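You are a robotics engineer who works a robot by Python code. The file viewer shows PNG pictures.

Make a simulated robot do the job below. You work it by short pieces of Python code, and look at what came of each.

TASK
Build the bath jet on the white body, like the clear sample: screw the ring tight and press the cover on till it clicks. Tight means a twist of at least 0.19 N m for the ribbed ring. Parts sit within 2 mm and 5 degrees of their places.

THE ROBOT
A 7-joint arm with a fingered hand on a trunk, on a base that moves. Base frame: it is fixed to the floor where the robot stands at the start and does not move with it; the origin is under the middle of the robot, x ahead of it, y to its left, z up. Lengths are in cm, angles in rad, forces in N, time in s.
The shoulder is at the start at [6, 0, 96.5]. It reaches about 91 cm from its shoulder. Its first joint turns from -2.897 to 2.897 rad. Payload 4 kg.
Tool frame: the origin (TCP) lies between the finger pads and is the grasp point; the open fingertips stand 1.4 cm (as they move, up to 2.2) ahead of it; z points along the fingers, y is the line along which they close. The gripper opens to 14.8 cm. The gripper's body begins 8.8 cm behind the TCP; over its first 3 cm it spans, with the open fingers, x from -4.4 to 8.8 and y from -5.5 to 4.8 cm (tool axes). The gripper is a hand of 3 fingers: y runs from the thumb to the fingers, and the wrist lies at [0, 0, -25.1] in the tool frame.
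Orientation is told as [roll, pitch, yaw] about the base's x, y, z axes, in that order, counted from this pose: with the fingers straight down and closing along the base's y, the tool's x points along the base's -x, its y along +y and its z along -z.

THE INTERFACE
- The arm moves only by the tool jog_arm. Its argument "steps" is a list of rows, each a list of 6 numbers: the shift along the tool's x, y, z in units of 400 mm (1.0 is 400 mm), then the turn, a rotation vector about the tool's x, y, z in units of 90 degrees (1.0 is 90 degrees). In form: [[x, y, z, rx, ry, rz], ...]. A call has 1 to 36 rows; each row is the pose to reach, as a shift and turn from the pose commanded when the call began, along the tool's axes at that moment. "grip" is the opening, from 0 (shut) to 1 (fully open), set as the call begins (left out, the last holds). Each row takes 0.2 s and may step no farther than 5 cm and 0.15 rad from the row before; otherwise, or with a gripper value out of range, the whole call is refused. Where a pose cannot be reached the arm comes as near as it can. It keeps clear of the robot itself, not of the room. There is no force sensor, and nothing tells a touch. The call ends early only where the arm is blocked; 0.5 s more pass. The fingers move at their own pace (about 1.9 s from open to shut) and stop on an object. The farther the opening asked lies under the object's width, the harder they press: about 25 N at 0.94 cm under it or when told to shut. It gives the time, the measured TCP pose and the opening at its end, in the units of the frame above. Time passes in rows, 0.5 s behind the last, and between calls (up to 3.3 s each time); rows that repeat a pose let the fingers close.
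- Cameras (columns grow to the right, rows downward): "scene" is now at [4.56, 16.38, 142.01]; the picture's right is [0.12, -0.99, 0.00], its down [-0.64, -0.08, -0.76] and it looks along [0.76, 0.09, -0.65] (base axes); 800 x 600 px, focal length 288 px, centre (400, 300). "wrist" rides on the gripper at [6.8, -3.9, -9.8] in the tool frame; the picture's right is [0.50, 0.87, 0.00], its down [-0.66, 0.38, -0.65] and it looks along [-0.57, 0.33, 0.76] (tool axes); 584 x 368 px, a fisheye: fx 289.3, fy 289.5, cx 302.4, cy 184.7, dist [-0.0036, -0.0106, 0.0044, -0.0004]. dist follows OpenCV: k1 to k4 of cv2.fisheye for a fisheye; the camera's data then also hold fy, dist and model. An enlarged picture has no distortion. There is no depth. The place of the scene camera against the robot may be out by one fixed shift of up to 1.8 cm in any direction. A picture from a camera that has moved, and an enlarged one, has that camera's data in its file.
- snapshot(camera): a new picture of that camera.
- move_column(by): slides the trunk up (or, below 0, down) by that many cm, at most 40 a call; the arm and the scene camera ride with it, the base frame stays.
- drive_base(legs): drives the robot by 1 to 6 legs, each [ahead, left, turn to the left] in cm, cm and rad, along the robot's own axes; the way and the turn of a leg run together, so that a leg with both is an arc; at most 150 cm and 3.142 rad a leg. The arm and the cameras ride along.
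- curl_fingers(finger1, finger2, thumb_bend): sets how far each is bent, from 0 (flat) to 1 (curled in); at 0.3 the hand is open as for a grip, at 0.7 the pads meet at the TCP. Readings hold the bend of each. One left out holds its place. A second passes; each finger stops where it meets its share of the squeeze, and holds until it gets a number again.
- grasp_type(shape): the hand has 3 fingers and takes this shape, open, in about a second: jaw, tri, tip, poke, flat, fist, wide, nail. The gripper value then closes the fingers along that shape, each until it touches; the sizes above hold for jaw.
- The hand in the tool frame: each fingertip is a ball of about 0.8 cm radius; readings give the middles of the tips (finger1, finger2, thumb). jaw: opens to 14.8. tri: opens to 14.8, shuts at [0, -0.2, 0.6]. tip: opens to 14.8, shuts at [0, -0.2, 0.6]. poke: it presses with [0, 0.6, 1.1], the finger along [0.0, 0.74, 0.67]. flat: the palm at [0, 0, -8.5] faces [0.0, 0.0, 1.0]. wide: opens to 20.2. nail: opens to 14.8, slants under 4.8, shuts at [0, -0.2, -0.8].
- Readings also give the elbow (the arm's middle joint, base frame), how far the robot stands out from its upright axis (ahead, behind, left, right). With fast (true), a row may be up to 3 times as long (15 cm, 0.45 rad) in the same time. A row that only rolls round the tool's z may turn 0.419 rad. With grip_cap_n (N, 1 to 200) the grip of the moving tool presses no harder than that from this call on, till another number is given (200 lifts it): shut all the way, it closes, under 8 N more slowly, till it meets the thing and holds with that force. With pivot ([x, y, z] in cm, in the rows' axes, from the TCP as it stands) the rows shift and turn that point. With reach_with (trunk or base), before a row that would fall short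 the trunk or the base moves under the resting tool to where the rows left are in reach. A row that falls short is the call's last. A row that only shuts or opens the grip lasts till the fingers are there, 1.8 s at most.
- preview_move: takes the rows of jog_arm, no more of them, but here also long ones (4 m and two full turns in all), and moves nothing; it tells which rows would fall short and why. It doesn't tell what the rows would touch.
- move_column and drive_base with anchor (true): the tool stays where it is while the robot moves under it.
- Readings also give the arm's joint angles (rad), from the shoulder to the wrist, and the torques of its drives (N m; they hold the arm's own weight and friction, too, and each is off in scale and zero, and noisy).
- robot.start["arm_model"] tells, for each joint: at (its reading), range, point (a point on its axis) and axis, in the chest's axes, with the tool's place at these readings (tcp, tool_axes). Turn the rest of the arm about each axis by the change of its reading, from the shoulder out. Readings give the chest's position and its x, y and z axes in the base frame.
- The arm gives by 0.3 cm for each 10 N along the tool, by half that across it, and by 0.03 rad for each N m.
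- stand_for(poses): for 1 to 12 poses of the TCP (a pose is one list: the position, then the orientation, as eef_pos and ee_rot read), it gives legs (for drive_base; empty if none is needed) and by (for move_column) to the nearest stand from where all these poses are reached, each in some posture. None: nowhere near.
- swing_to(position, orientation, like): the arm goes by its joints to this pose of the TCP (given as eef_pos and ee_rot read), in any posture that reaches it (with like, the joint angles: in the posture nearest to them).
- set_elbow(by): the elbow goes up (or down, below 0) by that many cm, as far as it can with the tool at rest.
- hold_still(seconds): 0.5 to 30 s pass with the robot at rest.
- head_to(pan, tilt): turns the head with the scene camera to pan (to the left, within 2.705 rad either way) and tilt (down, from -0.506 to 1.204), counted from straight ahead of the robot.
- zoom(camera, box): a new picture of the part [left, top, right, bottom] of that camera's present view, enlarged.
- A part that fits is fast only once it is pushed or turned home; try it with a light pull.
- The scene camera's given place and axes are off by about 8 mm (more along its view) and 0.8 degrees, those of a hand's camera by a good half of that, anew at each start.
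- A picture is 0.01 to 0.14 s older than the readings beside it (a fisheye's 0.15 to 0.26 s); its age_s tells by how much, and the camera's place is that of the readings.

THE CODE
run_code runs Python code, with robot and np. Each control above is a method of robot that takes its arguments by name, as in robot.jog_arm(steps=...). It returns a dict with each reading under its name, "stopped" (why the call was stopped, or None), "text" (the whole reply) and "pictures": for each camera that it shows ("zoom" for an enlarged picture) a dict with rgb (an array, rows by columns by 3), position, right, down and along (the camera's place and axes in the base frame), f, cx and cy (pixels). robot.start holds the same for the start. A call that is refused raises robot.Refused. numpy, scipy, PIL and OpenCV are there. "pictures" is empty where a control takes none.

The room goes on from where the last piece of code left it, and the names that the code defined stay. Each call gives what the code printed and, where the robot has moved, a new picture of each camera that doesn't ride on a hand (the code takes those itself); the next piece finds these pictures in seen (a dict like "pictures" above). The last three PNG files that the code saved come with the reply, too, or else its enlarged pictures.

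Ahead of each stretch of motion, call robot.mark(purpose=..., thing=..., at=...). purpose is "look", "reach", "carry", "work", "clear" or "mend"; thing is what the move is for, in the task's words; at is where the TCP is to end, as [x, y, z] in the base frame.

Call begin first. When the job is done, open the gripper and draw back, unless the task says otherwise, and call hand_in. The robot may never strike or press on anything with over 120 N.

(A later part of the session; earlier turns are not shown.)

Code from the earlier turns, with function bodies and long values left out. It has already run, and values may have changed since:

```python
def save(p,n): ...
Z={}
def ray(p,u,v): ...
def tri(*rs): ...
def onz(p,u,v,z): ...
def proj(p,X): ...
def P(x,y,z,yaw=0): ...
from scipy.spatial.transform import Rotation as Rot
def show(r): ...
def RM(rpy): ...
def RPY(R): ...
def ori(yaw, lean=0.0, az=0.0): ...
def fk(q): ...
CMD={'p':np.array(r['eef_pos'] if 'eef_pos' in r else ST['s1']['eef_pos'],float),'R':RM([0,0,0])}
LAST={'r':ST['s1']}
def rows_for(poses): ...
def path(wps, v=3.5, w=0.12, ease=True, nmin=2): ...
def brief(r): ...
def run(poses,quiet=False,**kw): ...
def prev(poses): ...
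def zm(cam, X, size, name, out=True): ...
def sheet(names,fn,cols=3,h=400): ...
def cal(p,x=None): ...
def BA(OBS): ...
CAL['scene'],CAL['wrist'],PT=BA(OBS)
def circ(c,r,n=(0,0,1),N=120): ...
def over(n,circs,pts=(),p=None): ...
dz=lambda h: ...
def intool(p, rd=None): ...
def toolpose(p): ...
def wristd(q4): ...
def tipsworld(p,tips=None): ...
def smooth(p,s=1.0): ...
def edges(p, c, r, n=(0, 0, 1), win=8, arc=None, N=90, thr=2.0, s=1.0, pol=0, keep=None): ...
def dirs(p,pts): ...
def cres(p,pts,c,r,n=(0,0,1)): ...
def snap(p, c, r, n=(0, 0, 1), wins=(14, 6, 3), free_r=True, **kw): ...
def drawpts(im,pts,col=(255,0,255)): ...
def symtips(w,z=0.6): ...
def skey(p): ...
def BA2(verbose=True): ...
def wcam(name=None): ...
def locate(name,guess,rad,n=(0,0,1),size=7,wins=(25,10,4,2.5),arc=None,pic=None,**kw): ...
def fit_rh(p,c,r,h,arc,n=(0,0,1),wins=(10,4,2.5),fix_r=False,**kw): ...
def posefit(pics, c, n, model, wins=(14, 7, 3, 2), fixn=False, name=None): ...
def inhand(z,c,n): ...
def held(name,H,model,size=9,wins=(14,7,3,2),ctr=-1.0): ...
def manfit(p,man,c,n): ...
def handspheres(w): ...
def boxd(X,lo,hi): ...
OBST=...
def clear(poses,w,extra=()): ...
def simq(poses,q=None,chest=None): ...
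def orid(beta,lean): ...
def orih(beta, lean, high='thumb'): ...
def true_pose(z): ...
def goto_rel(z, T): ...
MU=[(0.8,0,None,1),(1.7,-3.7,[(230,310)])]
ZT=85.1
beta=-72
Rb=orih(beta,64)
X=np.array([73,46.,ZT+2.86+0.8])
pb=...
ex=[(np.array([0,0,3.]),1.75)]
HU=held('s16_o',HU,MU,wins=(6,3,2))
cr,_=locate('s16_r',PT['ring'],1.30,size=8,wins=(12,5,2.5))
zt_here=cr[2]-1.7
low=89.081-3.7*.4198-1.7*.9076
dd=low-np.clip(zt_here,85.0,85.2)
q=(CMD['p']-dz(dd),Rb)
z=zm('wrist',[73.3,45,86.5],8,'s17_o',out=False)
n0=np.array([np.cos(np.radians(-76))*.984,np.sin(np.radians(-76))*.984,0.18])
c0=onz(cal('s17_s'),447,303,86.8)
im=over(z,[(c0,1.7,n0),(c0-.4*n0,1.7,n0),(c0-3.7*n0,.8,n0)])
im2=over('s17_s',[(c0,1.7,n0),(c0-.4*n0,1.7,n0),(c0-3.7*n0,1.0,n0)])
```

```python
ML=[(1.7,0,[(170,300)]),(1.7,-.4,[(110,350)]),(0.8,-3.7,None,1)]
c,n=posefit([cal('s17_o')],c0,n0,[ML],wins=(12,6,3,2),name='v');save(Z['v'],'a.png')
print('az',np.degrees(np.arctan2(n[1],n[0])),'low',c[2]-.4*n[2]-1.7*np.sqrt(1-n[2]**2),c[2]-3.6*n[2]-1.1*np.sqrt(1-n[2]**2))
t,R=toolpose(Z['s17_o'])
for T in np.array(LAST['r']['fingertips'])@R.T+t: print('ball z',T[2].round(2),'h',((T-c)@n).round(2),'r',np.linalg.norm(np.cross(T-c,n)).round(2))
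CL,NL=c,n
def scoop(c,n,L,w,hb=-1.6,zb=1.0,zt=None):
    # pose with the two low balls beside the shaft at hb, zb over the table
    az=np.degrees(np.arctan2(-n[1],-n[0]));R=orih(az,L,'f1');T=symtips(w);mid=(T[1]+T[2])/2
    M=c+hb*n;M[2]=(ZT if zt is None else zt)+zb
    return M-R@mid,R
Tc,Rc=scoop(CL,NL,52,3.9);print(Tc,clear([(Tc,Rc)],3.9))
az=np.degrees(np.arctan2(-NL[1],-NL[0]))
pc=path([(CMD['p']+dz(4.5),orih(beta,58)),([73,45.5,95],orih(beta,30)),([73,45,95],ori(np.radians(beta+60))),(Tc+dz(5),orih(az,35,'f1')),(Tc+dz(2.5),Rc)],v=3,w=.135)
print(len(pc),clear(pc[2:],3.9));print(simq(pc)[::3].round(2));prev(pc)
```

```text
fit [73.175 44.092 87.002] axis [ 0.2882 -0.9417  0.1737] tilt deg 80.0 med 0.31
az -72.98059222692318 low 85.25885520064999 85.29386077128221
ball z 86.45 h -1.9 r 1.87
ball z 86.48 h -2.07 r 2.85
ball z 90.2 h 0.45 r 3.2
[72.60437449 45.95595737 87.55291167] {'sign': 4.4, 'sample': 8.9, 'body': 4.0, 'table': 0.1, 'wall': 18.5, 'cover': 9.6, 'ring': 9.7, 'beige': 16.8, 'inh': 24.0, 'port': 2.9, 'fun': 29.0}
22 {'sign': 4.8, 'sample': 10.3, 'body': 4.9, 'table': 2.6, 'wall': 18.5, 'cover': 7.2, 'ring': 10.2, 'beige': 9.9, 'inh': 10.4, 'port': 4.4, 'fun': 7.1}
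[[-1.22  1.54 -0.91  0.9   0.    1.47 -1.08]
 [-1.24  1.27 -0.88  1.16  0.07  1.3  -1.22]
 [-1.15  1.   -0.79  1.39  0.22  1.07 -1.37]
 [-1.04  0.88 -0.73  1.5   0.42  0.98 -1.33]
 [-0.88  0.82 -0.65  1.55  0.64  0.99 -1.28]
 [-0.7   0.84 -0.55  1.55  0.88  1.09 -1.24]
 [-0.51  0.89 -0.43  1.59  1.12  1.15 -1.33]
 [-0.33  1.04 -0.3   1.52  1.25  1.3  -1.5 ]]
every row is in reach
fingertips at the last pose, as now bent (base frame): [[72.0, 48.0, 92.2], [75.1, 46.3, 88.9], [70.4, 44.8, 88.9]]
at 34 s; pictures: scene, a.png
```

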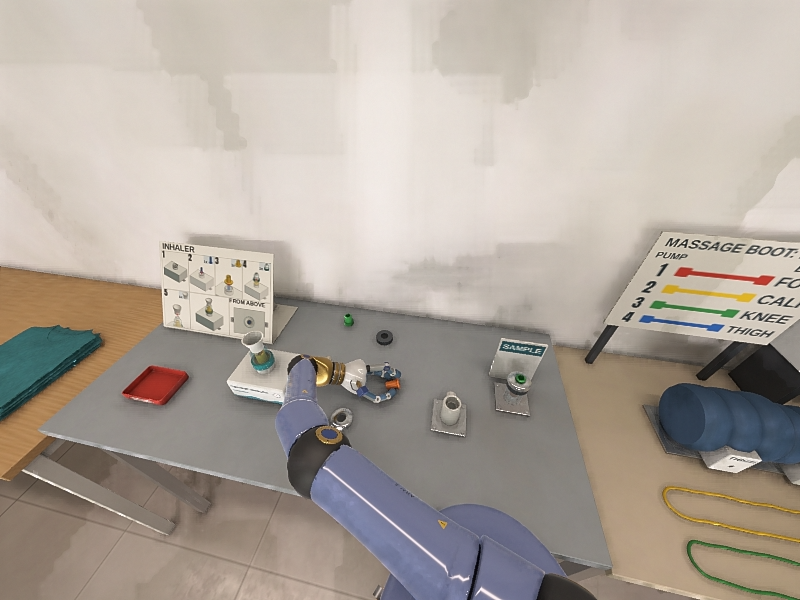

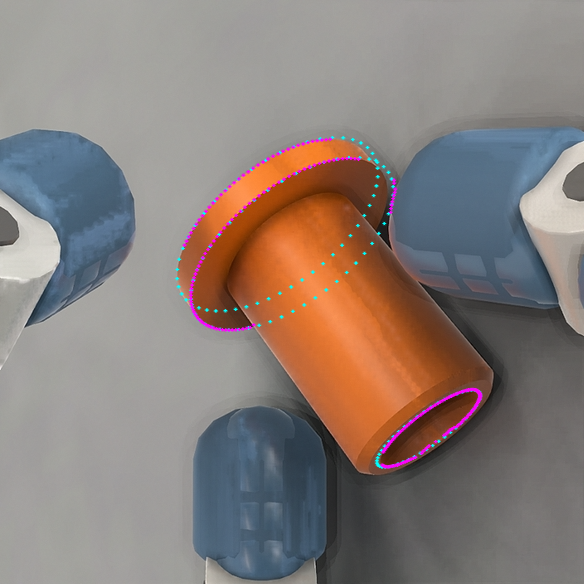

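```python
robot.mark(purpose='mend',thing='orange nozzle',at=[72.6,46,87.5])
side=np.array([-0.956,-0.293,0])*0.45
first=[(CMD['p']+side+dz(0.25),Rb)]
sv=dict(CMD);CMD.update(p=first[0][0])
pc=path([(CMD['p']+dz(4.3),orih(beta,58)),([73,45.5,95],orih(beta,30)),([73,45,95],ori(np.radians(beta+60))),(Tc+dz(5.2),orih(az,35,'f1')),(Tc+dz(2.7),Rc)],v=3,w=.135)
CMD.update(sv)
r=run(first+pc)
save(wcam('s18w'),'wr.png');zm('scene',CL,14,'s18_s');z=zm('wrist',CL-1.5*NL,9,'s18_o',out=False)
save(dict(rgb=over(z,[(CL,1.7,NL),(CL,.7,NL),(CL-3.7*NL,1.0,NL)])),'a.png')
```

```text
t 39.0 stop None pos [72.81, 45.88, 90.64] rot [0.572, 0.747, -0.525] w 4.18 
 q [-0.339, 1.025, -0.325, 1.525, 1.257, 1.312, -1.501] tau [0.25, -18.37, -0.77, -4.41, 0.52, 0.92, 0.1] 
 tips [[2.52, 1.37, 0.59], [-2.47, 1.39, 0.5], [0.03, -2.77, 0.6]] chest [20.67, 20.8, 114.88]
 cmd [72.6  45.96 90.25] [ 0.569  0.751 -0.52 ] err [ 0.21 -0.08  0.39]
at 39 s; pictures: scene, wr.png, s18_s.png, a.png
```

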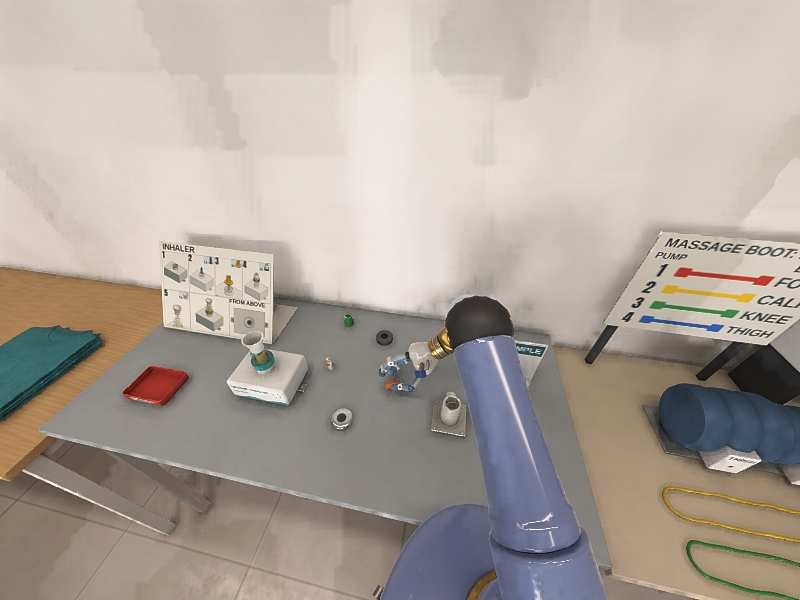

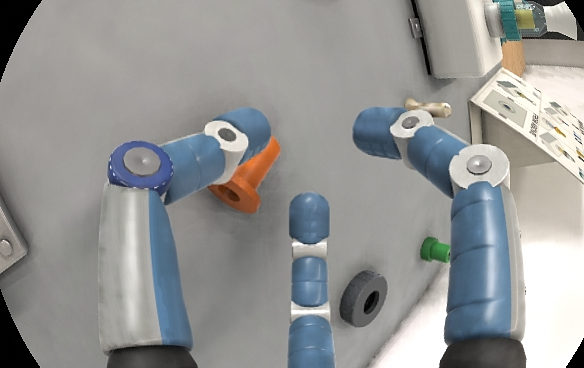

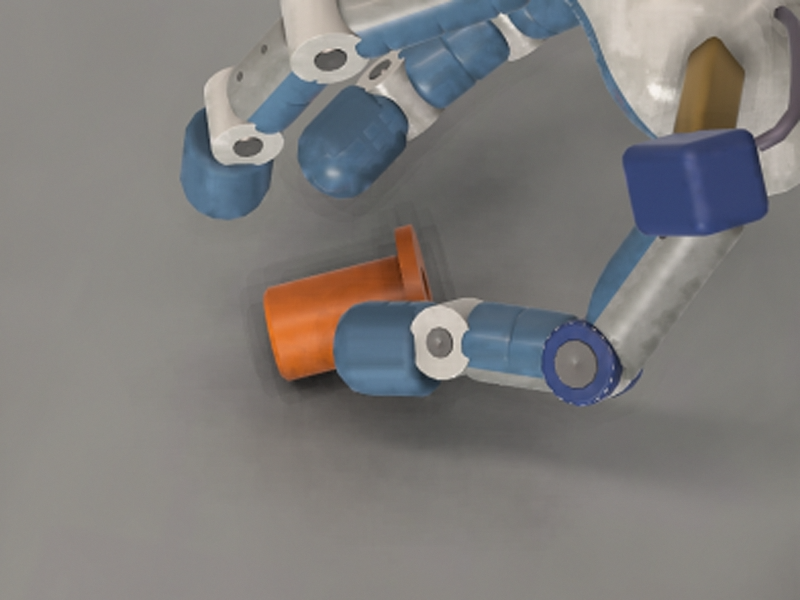

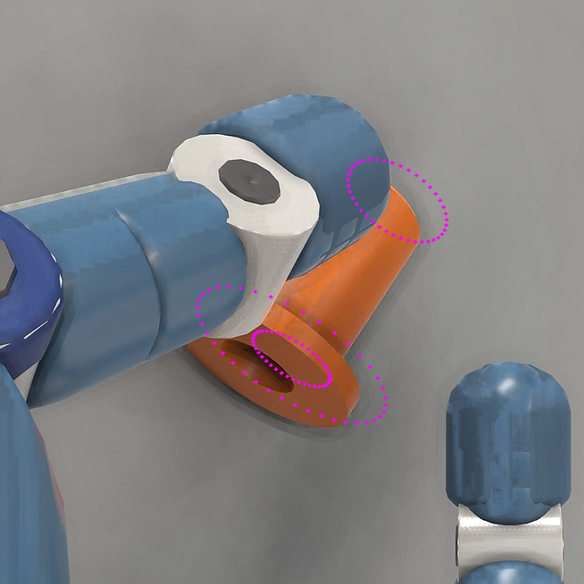

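```python
z=zm('wrist',CL-1.5*NL,9,'s19_o',out=False);print(toolpose(z)[0],toolpose(Z['s18_o'])[0],z['age_s'])
p=cal(z);o,d=ray(p,259,366);c0=o+d*np.linalg.norm(CL-o)
ML2=[(1.7,0,[(330,195)]),(0.7,0,None,1),(1.7,-.4,[(300,20)]),(1.1,-3.6,[(295,350)])]
c,n=posefit([p],c0,NL,[ML2],wins=(10,5,3,2),name='v');save(Z['v'],'a.png')
print('az',np.degrees(np.arctan2(n[1],n[0])),'low',c[2]-.4*n[2]-1.7*np.sqrt(1-n[2]**2),c[2]-3.6*n[2]-1.1*np.sqrt(1-n[2]**2))
cr,_=locate('s19_r',PT['ring'],1.30,size=8,wins=(12,5,2.5))
zs=zm('scene',CL,14,'s19_s',out=False);save(dict(rgb=over(zs,[(c,1.7,n),(c-.4*n,1.7,n),(c-3.7*n,1.0,n)])),'b.png')
```

```text
[72.70447896 45.89356432 90.6209845 ] [72.70447896 45.89356432 90.6209845 ] 0.238
fit [73.233 43.802 86.301] axis [ 0.295  -0.9459  0.1348] tilt deg 82.25 med 0.12
az -72.67709790347953 low 84.56281950757445 84.72599105763913
s19_r world [90.921 51.011 87.151] tool [-12.08   14.849   1.909] n 26 rms 0.66 toolpos [72.7  45.89 90.62]
at 39 s; pictures: a.png, b.png
```

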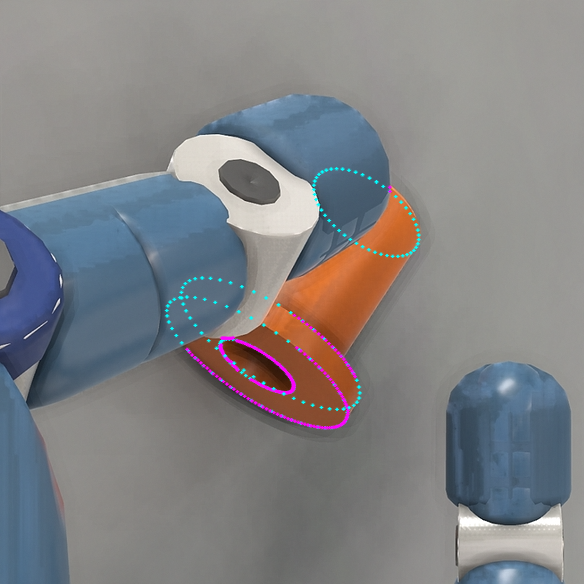

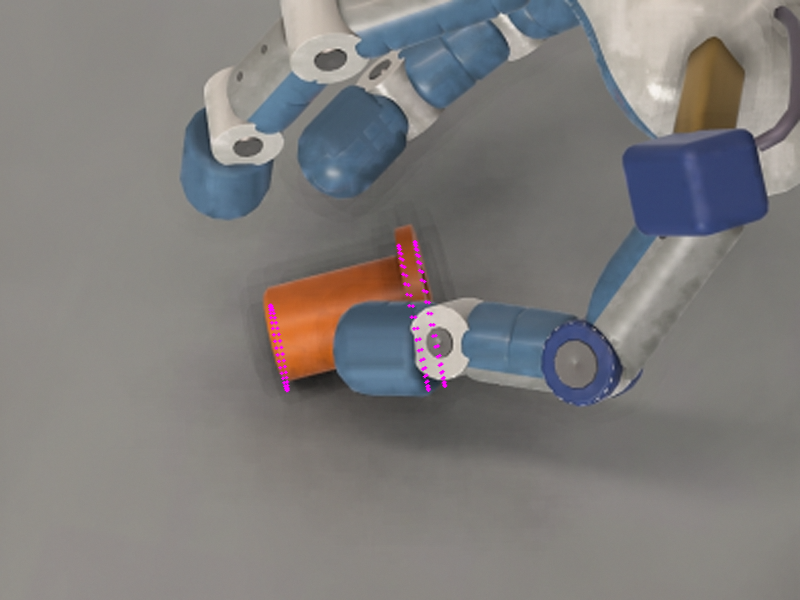

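```python
def sfit(nm,c):
    p=cal(nm);n=NL
    # far flange tip and shaft-end corners by colour
    im=p['rgb'].astype(int);m=((im[...,0]-im[...,2])>60)&(im[...,0]>im[...,1]*1.35);ys,xs=np.nonzero(m)
    top=(xs[ys<=ys.min()+2].mean()+.5,ys.min());lf=(xs.min(),ys[xs<=xs.min()+1].mean()+.5)
    print(nm,onz(p,*top,87.7).round(2),onz(p,*lf,86.8).round(2))
sfit('s17_s',CL);sfit('s19_s',CL)
sheet([over('s17_s',[(CL,1.7,NL),(CL-.4*NL,1.7,NL),(CL-3.7*NL,1.0,NL)]),over('s19_s',[(CL,1.7,NL),(CL-.4*NL,1.7,NL),(CL-3.7*NL,1.0,NL)])],'a.png',cols=2,h=600)
```

```text
s17_s [74.35 44.66 87.7 ] [72.67 47.73 86.8 ]
s19_s [74.64 44.56 87.7 ] [72.68 47.75 86.8 ]
at 39 s; pictures: a.png
```

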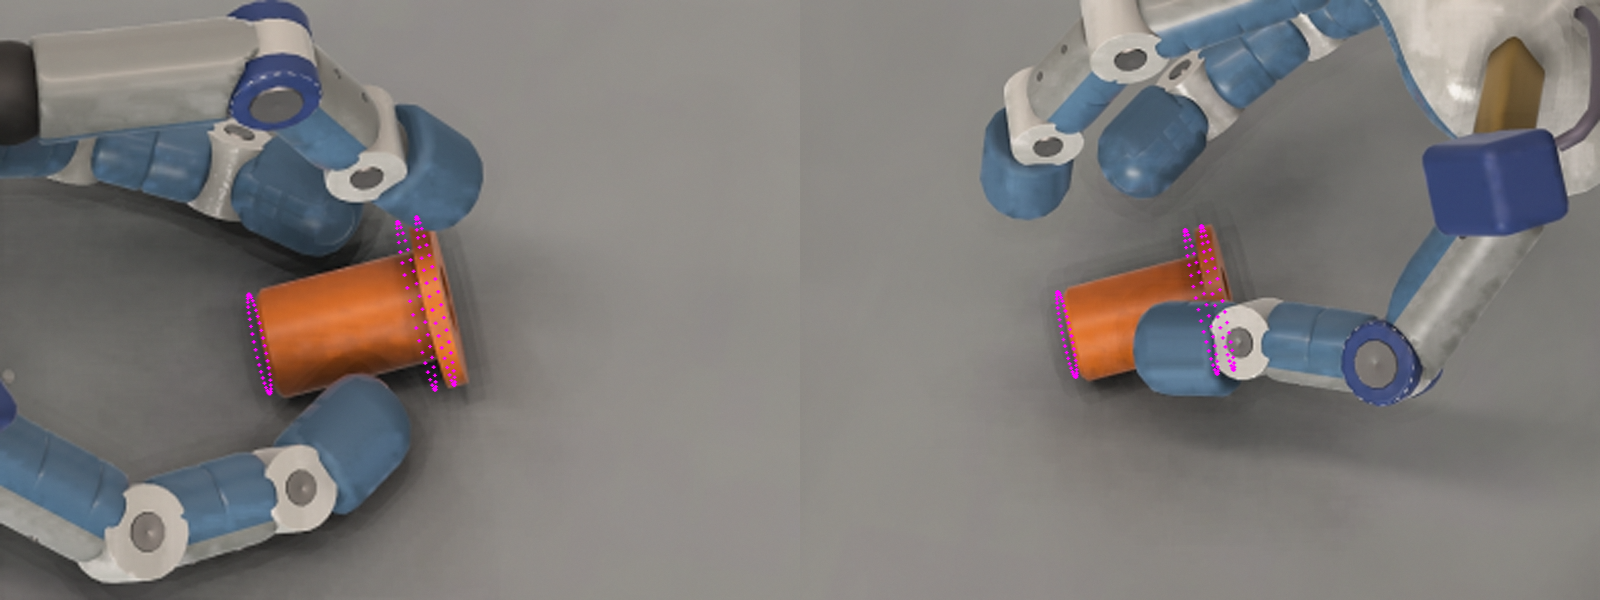

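```python
CMD['p']=CMD['p']+np.array([0.03,-0.1,0.18])
CL=np.array([73.22,43.92,86.87]);ZT=85.12
Tc,Rc=scoop(CL,NL,52,4.15)
def go(wps,settle=1,**kw):
    pk={k:kw.pop(k) for k in ('v','w','ease') if k in kw}
    ps=path(wps,**pk);return run(ps+[ps[-1]]*settle,**kw)
r=go([(Tc+dz(0.5),Rc)],v=1.2)
z=zm('wrist',CL-1.5*NL,9,'s20_o',out=False)
ML3=[(1.7,0,[(330,170)]),(0.7,0,None,1),(1.7,-.4,[(290,20)]),(1.1,-3.6,[(270,350)])]
c,n=posefit([cal(z)],CL,NL,[ML3],wins=(16,8,3,2),name='v');save(Z['v'],'a.png')
def rel(z,c,n,tips=None):
    t,R=toolpose(z);lat=np.cross(dz(1),n);lat/=np.linalg.norm(lat)
    print('az',np.degrees(np.arctan2(n[1],n[0])).round(1),'low',(c[2]-.4*n[2]-1.7*np.sqrt(1-n[2]**2)).round(2),(c[2]-3.6*n[2]-1.1*np.sqrt(1-n[2]**2)).round(2),'tool',t.round(2))
    for T in (symtips(LAST['r']['gripper_width']) if tips is None else np.array(tips))@R.T+t: print('ball z',T[2].round(2),'h',((T-c)@n).round(2),'lat',((T-c)@lat).round(2),'up',((T-c)@np.cross(n,lat)).round(2),'r',np.linalg.norm(np.cross(T-c,n)).round(2))
rel(z,c,n);zm('scene',CL,14,'s20_s')
```

```text
t 40.3 stop None pos [72.64, 45.85, 88.17] rot [0.572, 0.746, -0.523] w 4.18 
 q [-0.34, 1.08, -0.326, 1.506, 1.285, 1.304, -1.534] tau [-0.1, -19.09, -1.16, -3.75, 0.48, 0.85, -0.01] 
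 tips [[2.52, 1.37, 0.59], [-2.47, 1.39, 0.5], [0.03, -2.77, 0.6]] chest [20.72, 20.8, 114.96]
 cmd [72.64 45.82 88.12] [ 0.569  0.751 -0.52 ] err [0.   0.03 0.05]
fit [73.063 43.892 86.946] axis [ 0.0864 -0.972   0.2187] tilt deg 77.37 med 0.65
az -84.9 low 85.2 85.08 tool [72.66 45.92 88.03]
ball z 89.94 h -3.5 lat -0.7 up 3.85 r 3.92
ball z 86.54 h -2.2 lat 2.32 up 0.08 r 2.32
ball z 86.51 h -1.2 lat -2.58 up -0.17 r 2.58
at 40 s; pictures: scene, a.png, s20_s.png
```

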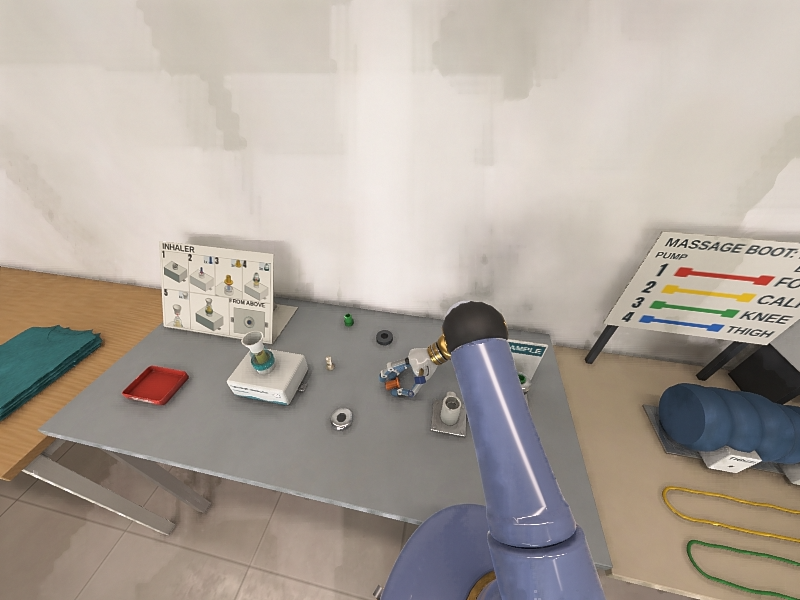

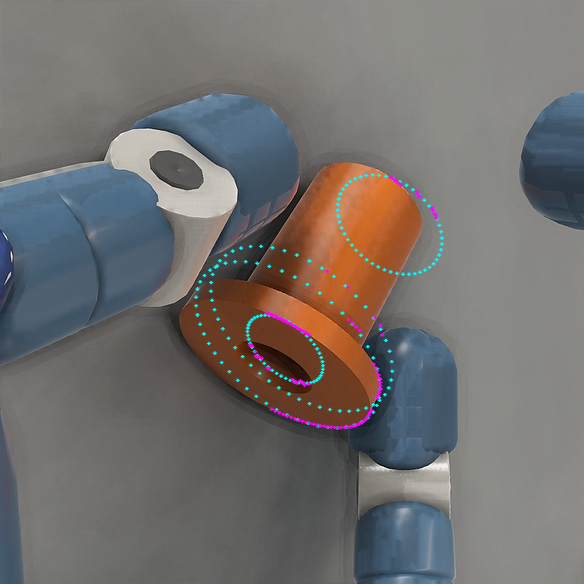

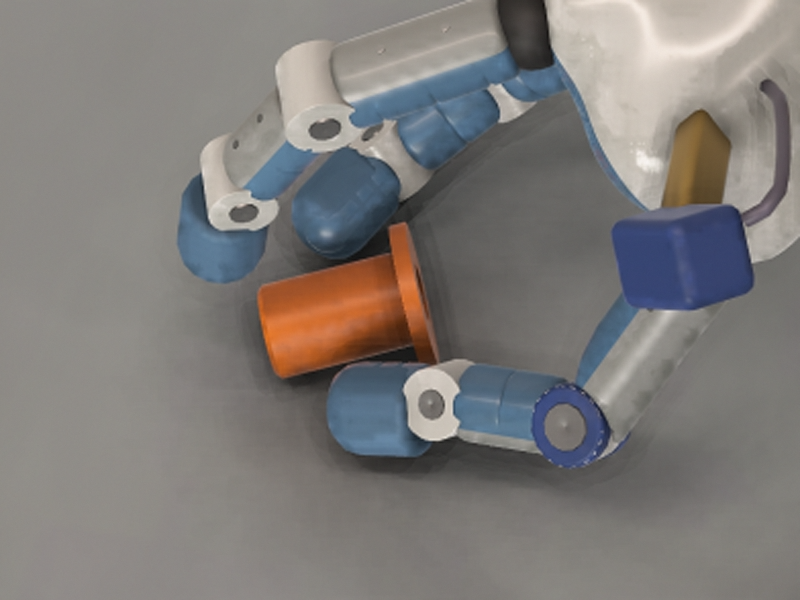

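```python
z=Z['s20_o'];p=cal(z);o,d=ray(p,276,366);c0=o+d*np.linalg.norm(CL-o)
ML3=[(1.7,0,[(330,200)]),(0.7,0,None,1),(1.7,-.4,[(250,330)]),(1.1,-3.6,[(250,340)])]
c,n=posefit([p],c0,NL,[ML3],wins=(8,4,3,2),name='v');save(Z['v'],'a.png');rel(z,c,n)
```

```text
fit [73.249 43.629 86.834] axis [ 0.3003 -0.9383  0.1714] tilt deg 80.13 med 0.27
az -72.3 low 85.09 85.13 tool [72.66 45.92 88.03]
ball z 89.94 h -4.01 lat 0.16 up 3.85 r 3.85
ball z 86.54 h -1.93 lat 2.64 up 0.04 r 2.64
ball z 86.51 h -2.0 lat -2.36 up 0.02 r 2.36
at 40 s; pictures: a.png
```

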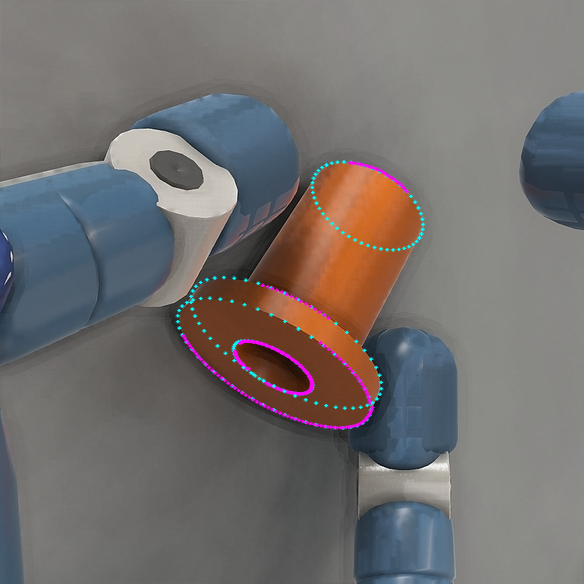

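```python
CL,NL=c,n;ZT=85.11
Tn,Rc2=scoop(CL,NL,52,3.35,hb=-1.4,zb=0.97)
P1=goto_rel(z,Tn);print(P1-CMD['p'])
r=run([((CMD['p']+P1)/2,Rc2),(P1,Rc2),(P1,Rc2)],grip=3.35/14.8)
z=zm('wrist',CL-1.5*NL,9,'s21_o',out=False)
c,n=posefit([cal(z)],CL,NL,[ML3],wins=(12,6,3,2),name='v');save(Z['v'],'a.png');rel(z,c,n)
```

```text
[ 0.08147545 -0.70055192 -0.60940954]
t 41.4 stop None pos [72.7, 45.2, 87.55] rot [0.571, 0.747, -0.503] w 3.43 
 q [-0.326, 1.101, -0.326, 1.48, 1.267, 1.319, -1.541] tau [0.2, -19.24, -0.99, -3.82, 0.45, 0.92, 0.05] 
 tips [[2.03, 1.04, 0.53], [-2.07, 1.16, 0.52], [0.06, -2.5, 0.56]] chest [20.73, 20.8, 114.95]
 cmd [72.72 45.12 87.51] [ 0.569  0.751 -0.508] err [-0.02  0.08  0.04]
fit [73.272 43.684 86.944] axis [ 0.2892 -0.9421  0.1698] tilt deg 80.23 med 0.23
az -72.9 low 85.2 85.25 tool [72.83 45.3  87.64]
ball z 89.25 h -3.25 lat 0.02 up 2.9 r 2.9
ball z 86.29 h -1.5 lat 2.25 up -0.41 r 2.28
ball z 86.26 h -1.44 lat -2.11 up -0.44 r 2.16
at 41 s; pictures: scene, a.png
```

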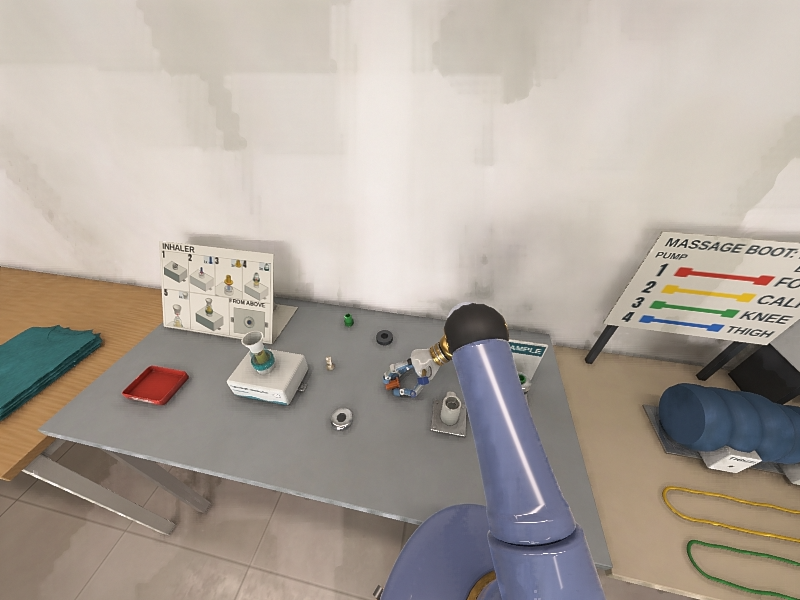

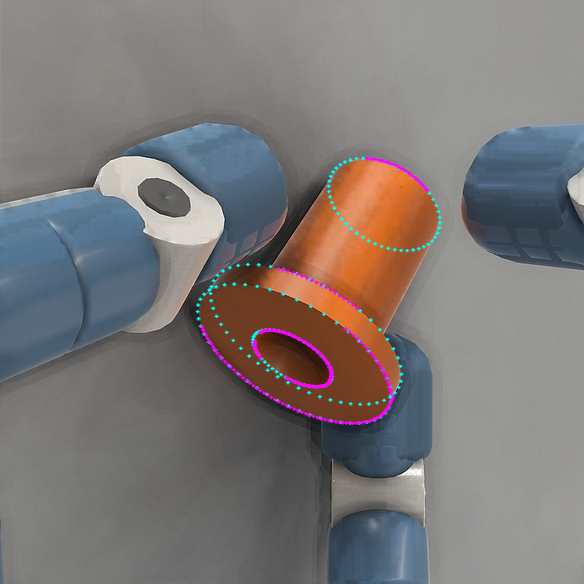

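```python
P0=CMD['p'].copy()
r=run([(P0-dz(h),Rc2) for h in (0.15,0.28,0.3,0.3,0.3)],grip=0.0,grip_cap_n=6)
z=zm('wrist',CL-1.5*NL,9,'s22_o',out=False);save(z,'a.png');zm('scene',CL,12,'s22_s')
```

```text
t 42.7 stop None pos [72.71, 45.14, 87.38] rot [0.573, 0.747, -0.506] w 1.88 
 q [-0.325, 1.105, -0.325, 1.48, 1.269, 1.316, -1.546] tau [0.29, -17.98, -1.47, -3.78, 0.29, 0.65, 0.03] 
 tips [[0.97, 0.51, 0.66], [-1.63, 0.97, 0.54], [0.02, -2.04, 0.61]] chest [20.72, 20.8, 114.95]
 cmd [72.72 45.12 87.21] [ 0.569  0.751 -0.508] err [-0.01  0.02  0.17]
at 43 s; pictures: scene, a.png, s22_s.png
```

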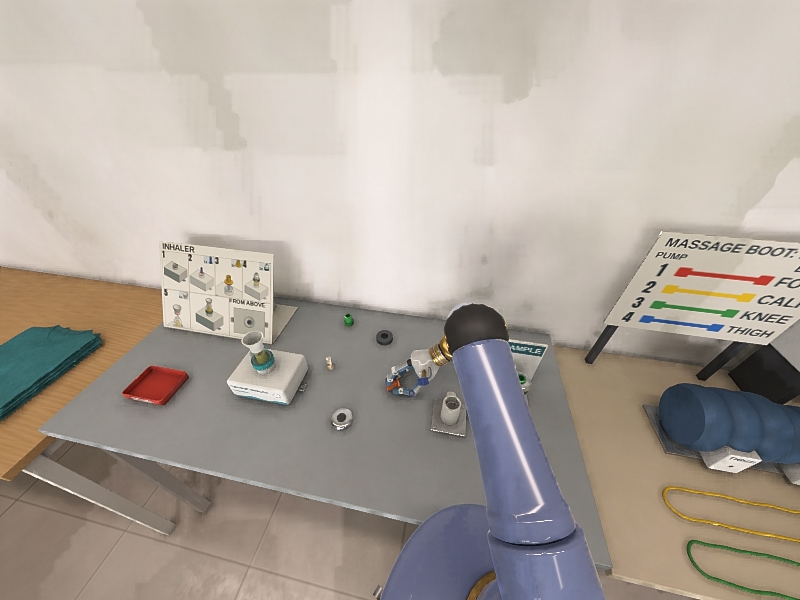

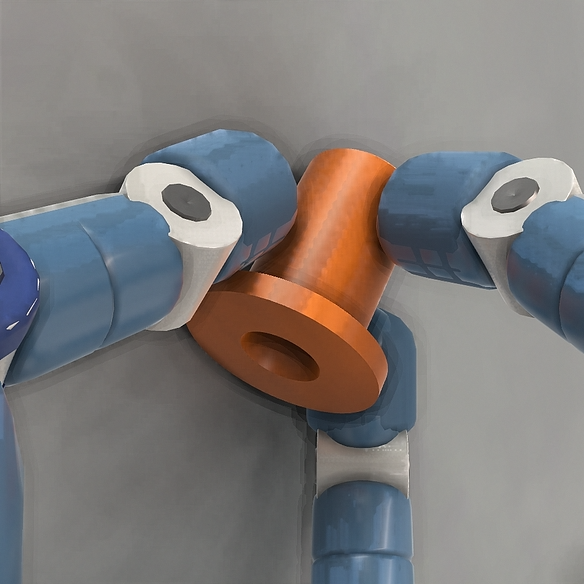

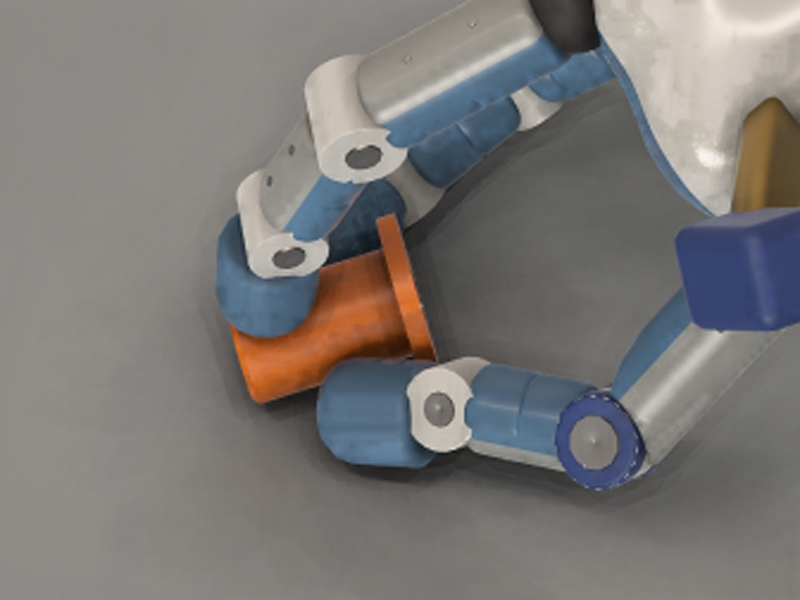

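```python
z=Z['s22_o'];p=cal(z);o,d=ray(p,281,357);c0=o+d*np.linalg.norm(CL-o)
c,n=posefit([p],c0,NL,[[(1.7,0,[(320,180)]),(0.7,0,None,1),(1.7,-.4,[(250,330)]),(1.1,-3.6,[(250,300)])]],wins=(8,4,3,2),name='v');save(Z['v'],'a.png');rel(z,c,n,LAST['r']['fingertips']);HO=inhand(z,c,n)
print(LAST['r']['bend'])
```

```text
fit [73.231 43.627 86.761] axis [ 0.3667 -0.9142  0.1726] tilt deg 80.06 med 0.21
az -68.1 low 85.02 85.06 tool [72.75 45.34 87.27]
ball z 87.72 h -2.75 lat 0.22 up 1.46 r 1.48
ball z 86.21 h -1.58 lat 1.83 up -0.28 r 1.85
ball z 86.09 h -1.84 lat -1.59 up -0.35 r 1.63
in tool [-1.26  -0.804 -1.085] [-0.4418 -0.1754 -0.8798]
[0.68, 0.64, 0.64]
at 43 s; pictures: a.png
```

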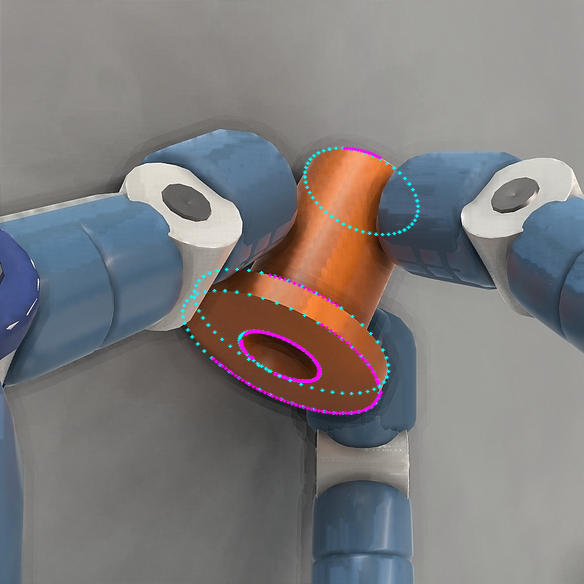

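```python
r=robot.curl_fingers(finger1=0.652,finger2=0.652,thumb_bend=0.652);LAST['r']=r;brief(r);print(r['bend'])
MC=[(1.7,0,[(320,180)]),(0.7,0,None,1),(1.7,-.4,[(250,330)]),(1.1,-3.6,[(250,300)])]
z=zm('wrist',c-1.5*n,9,'s23_o',out=False);c,n=posefit([cal(z)],c,n,[MC],wins=(10,5,3,2),name='v');save(Z['v'],'a.png');rel(z,c,n,LAST['r']['fingertips']);HO=inhand(z,c,n)
```

```text
t 43.8 stop None pos [72.72, 45.13, 87.34] rot [0.572, 0.749, -0.504] w 1.31 
 q [-0.325, 1.107, -0.325, 1.48, 1.269, 1.316, -1.545] tau [0.17, -18.37, -0.8, -4.27, 0.45, 0.87, 0.03] 
 tips [[1.37, 0.83, 0.61], [-1.82, 1.3, 0.75], [0.07, -1.63, 0.69]] chest [20.72, 20.8, 114.95]
[0.66, 0.62, 0.66]
fit [73.441 43.776 86.786] axis [ 0.3542 -0.919   0.1731] tilt deg 80.03 med 0.23
az -68.9 low 85.04 85.08 tool [72.76 45.32 87.23]
ball z 88.12 h -2.87 lat 0.03 up 1.86 r 1.86
ball z 86.05 h -1.69 lat 1.96 up -0.45 r 2.01
ball z 86.21 h -1.92 lat -1.52 up -0.25 r 1.54
in tool [-1.289 -0.542 -1.044] [-0.4356 -0.1873 -0.8804]
at 44 s; pictures: scene, a.png
```

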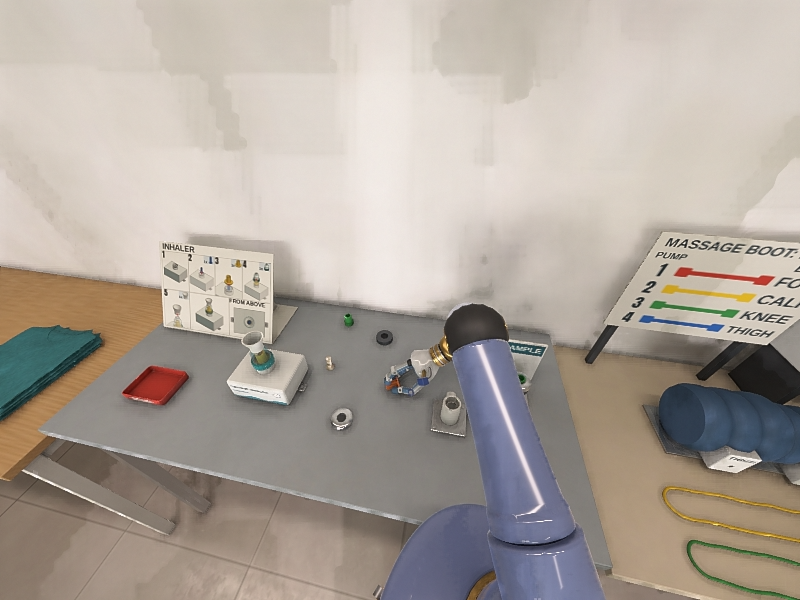

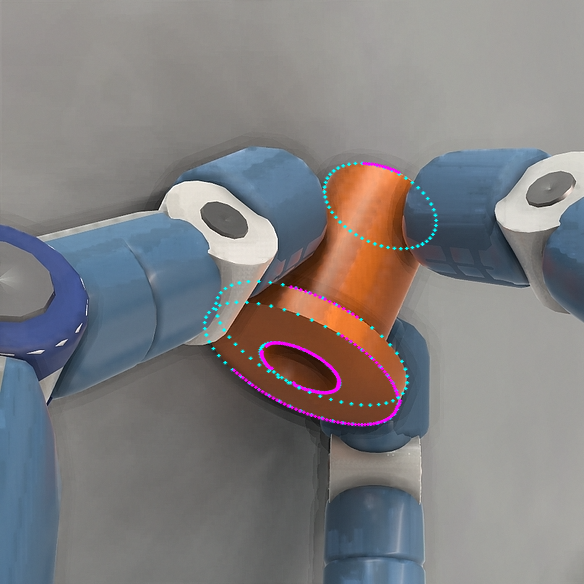

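```python
azc=np.degrees(np.arctan2(Rc2[1,2],Rc2[0,2]));print(azc)
tp=np.array(r['fingertips']);mid=(tp[1]+tp[2])/2
M0=CMD['p']+Rc2@mid;h0=86.13-85.07
ps=[]
for L in (50,45,38,31,24,18,15):
    inc=np.radians(10+52-L);H=1.85*np.sin(inc)+1.05*np.cos(inc)-0.35*np.cos(inc)+min(0.35,(52-L)*0.03)
    R=orih(azc,L,'f1');ps.append((M0+dz(H-h0)-R@mid,R));print(L,round(H,2))
r=run(ps+[ps[-1]])
t,R=toolpose(wcam());c,n=t+R@HO[0],R@HO[1]
z=zm('wrist',c-1.5*n,9,'s24_o',out=False);c,n=posefit([cal(z)],c,n,[MC],wins=(10,5,3,2),name='v');save(Z['v'],'a.png');rel(z,c,n,LAST['r']['fingertips']);HO=inhand(z,c,n);zm('scene',c,12,'s24_s')
```

```text
107.74751604280931
50 1.13
45 1.42
38 1.74
31 1.9
24 2.04
18 2.14
15 2.18
t 45.7 stop None pos [72.64, 45.79, 88.28] rot [0.137, 0.225, -0.724] w 1.3 
 q [-0.792, 0.942, -0.613, 1.597, 0.983, 0.953, -1.124] tau [0.01, -17.67, -3.69, -4.15, 0.16, 0.21, 0.01] 
 tips [[1.37, 0.83, 0.61], [-1.82, 1.3, 0.75], [-0.02, -1.62, 0.69]] chest [20.71, 20.8, 114.92]
 cmd [72.51 45.76 88.14] [ 0.133  0.226 -0.722] err [0.13 0.03 0.14]
fit [73.184 44.459 88.598] axis [ 0.2515 -0.6364  0.7292] tilt deg 43.18 med 0.07
az -68.4 low 87.14 85.22 tool [72.38 45.93 88.09]
ball z 87.92 h -2.8 lat -0.06 up 1.98 r 1.98
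ball z 87.13 h -1.64 lat 1.78 up -0.4 r 1.83
ball z 87.2 h -1.8 lat -1.63 up -0.13 r 1.64
in tool [-1.417 -0.45  -0.92 ] [-0.4305 -0.192  -0.882 ]
at 46 s; pictures: scene, a.png, s24_s.png
```

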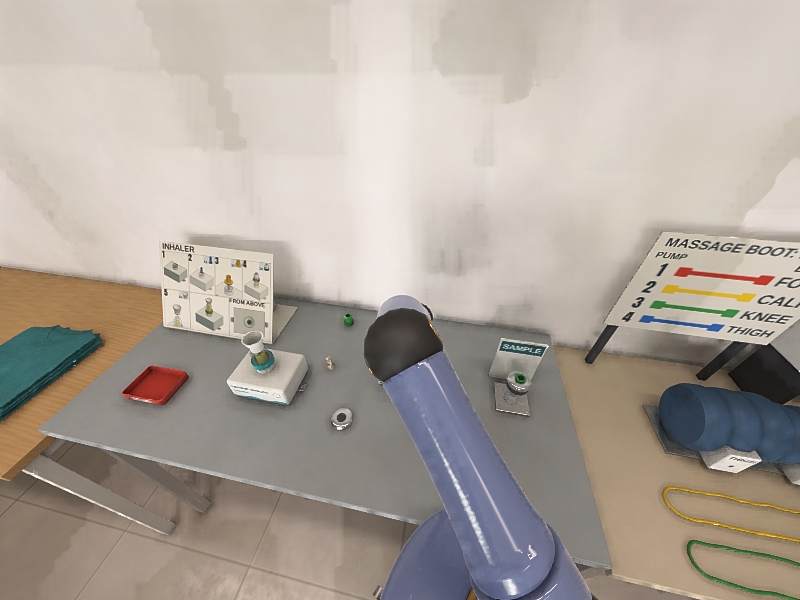

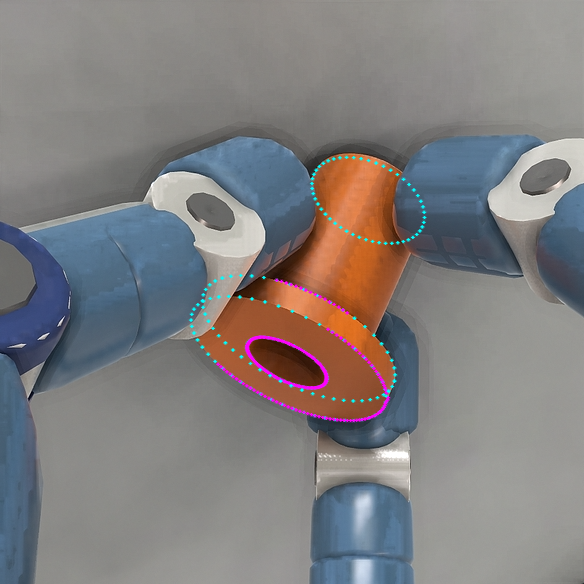

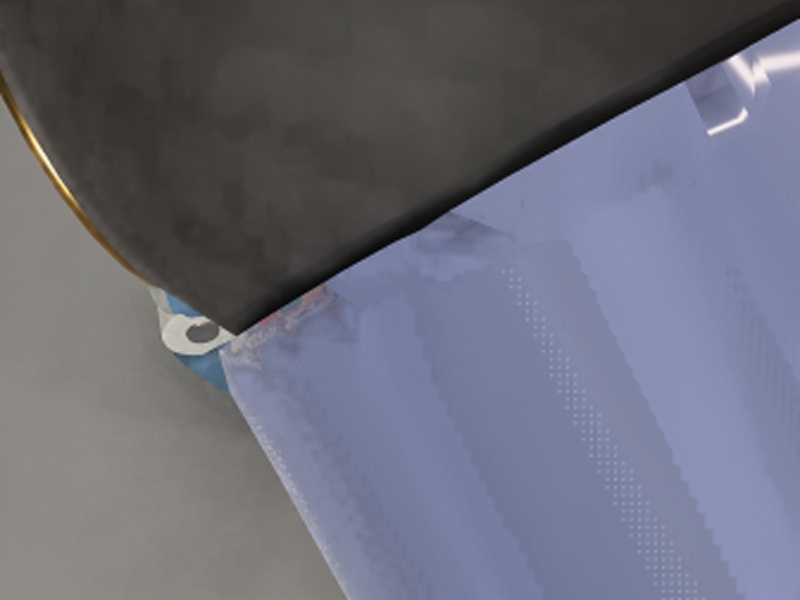

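```python
def lowest(R,H):
    c_,n_=R@H[0],R@H[1];return (c_-3.7*n_)[2]-1.02*np.sqrt(max(0,1-n_[2]**2))
Rn=CMD['R'];nw=Rn@HO[1];ax=np.cross(nw,dz(1));ang=np.arcsin(np.linalg.norm(ax));ax/=np.linalg.norm(ax)
foot=CMD['p']+Rn@(HO[0]-3.7*HO[1])
ps=[]
for f_,gap in ((.07,.15),(.22,.2),(.4,.2),(.58,.2),(.76,.2),(.88,.15),(.93,.03),(.93,-.05)):
    R=Rot.from_rotvec(ax*ang*f_).as_matrix()@Rn;p_=foot-R@(HO[0]-3.7*HO[1]);p_[2]=85.1-0.05+gap-lowest(R,HO);ps.append((p_,R))
print(np.degrees(ang),[np.round((p_+R@tp[0])[2]-85.05,2) for p_,R in ps],clear(ps,1.6))
r=run(ps+[ps[-1]])
t,R=toolpose(wcam());c,n=t+R@HO[0],R@HO[1]
z=zm('wrist',c-1.5*n,9,'s25_o',out=False);c,n=posefit([cal(z)],c,n,[MC],wins=(10,5,3,2),name='v');save(Z['v'],'a.png');rel(z,c,n,LAST['r']['fingertips']);HO=inhand(z,c,n);zm('scene',c,12,'s25_s')
```

```text
43.06569645720721 [np.float64(2.78), np.float64(2.62), np.float64(2.32), np.float64(1.99), np.float64(1.63), np.float64(1.32), np.float64(1.09), np.float64(1.01)] {'sign': 20.8, 'sample': 23.6, 'body': 7.9, 'table': 0.1, 'wall': 28.9, 'cover': 4.5, 'ring': 10.6, 'beige': 11.6, 'inh': 16.1, 'port': 8.9, 'fun': 16.1}
t 47.7 stop None pos [72.04, 47.44, 87.44] rot [-0.182, -0.398, -0.698] w 1.27 
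 q [-1.283, 1.234, -0.969, 1.417, 0.586, 0.983, -0.478] tau [-0.05, -16.79, -6.34, -2.88, -0.16, -0.04, 0.0] 
 tips [[1.37, 0.83, 0.61], [-1.82, 1.3, 0.75], [-0.02, -1.62, 0.69]] chest [20.72, 20.83, 114.93]
 cmd [71.91 47.26 87.29] [-0.187 -0.399 -0.693] err [0.13 0.18 0.15]
fit [72.469 46.764 88.915] axis [ 0.0115 -0.022   0.9997] tilt deg 1.42 med 0.07
az -62.4 low 88.47 85.29 tool [71.95 47.53 87.45]
ball z 86.22 h -2.75 lat 0.18 up 2.02 r 2.03
ball z 87.26 h -1.65 lat 1.74 up -0.58 r 1.84
ball z 87.1 h -1.82 lat -1.62 up 0.06 r 1.62
in tool [-1.39  -0.441 -0.943] [-0.4104 -0.1768 -0.8946]
at 48 s; pictures: scene, a.png, s25_s.png
```

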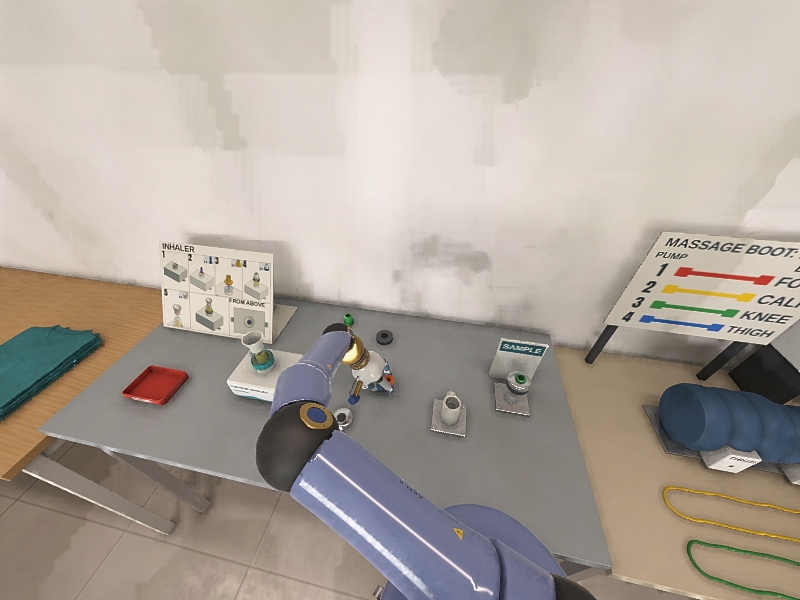

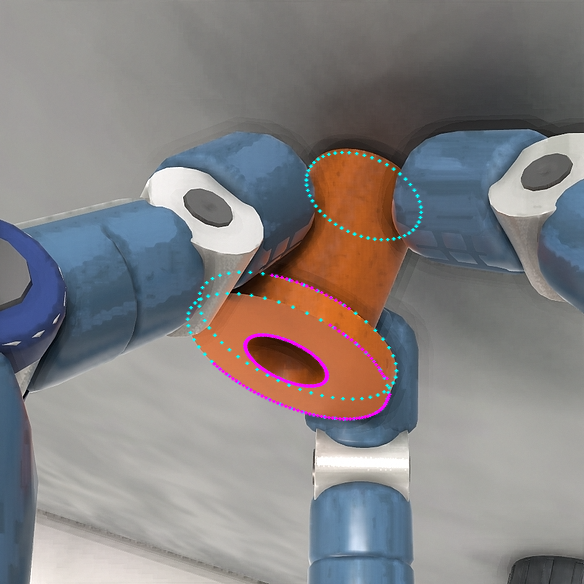

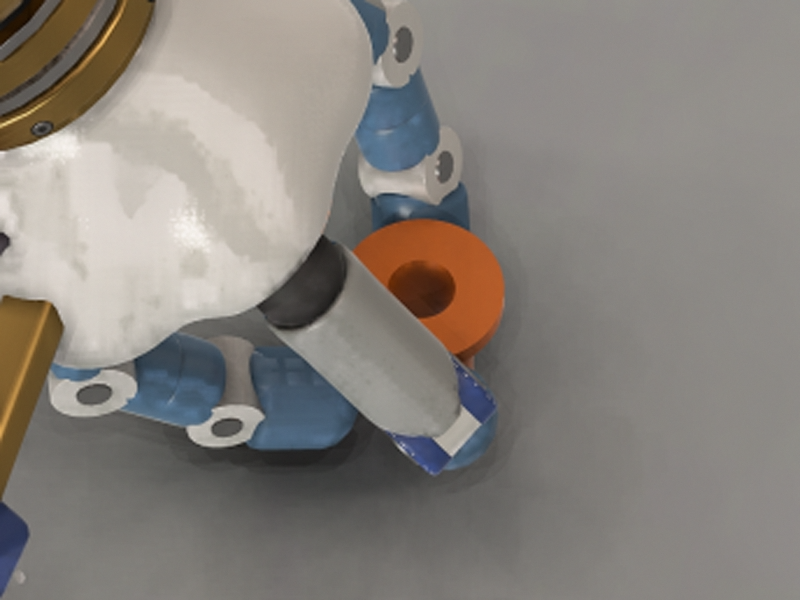

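```python
r=robot.curl_fingers(finger1=0.635,finger2=0.595,thumb_bend=0.595);LAST['r']=r;brief(r);print(r['bend'])
MC=[(1.7,0,[(320,180)]),(0.7,0,None,1),(1.7,-.4,[(250,330)]),(1.0,-3.7,[(250,310)])]
z=zm('wrist',c-1.5*n,9,'s26_o',out=False);c,n=posefit([cal(z)],c,dz(1),[MC],wins=(12,6,3,2),name='v');save(Z['v'],'a.png');rel(z,c,n,LAST['r']['fingertips'])
```

```text
t 48.9 stop None pos [72.02, 47.45, 87.4] rot [-0.181, -0.399, -0.697] w 2.26 
 q [-1.281, 1.234, -0.969, 1.417, 0.588, 0.981, -0.478] tau [0.29, -17.96, -7.16, -3.29, -0.33, 0.07, -0.01] 
 tips [[1.82, 1.03, 0.57], [-2.45, 1.42, 0.6], [0.04, -2.28, 0.63]] chest [20.74, 20.84, 114.93]
[0.63, 0.59, 0.61]
fit [72.326 46.731 88.891] axis [ 0.0077 -0.0023  1.    ] tilt deg 0.46 med 0.22
az -16.9 low 88.48 85.28 tool [71.93 47.43 87.25]
ball z 85.86 h -3.05 lat 1.93 up 1.47 r 2.43
ball z 87.42 h -1.45 lat 0.72 up -2.32 r 2.43
ball z 87.05 h -1.86 lat -1.63 up 1.45 r 2.18
at 49 s; pictures: scene, a.png
```

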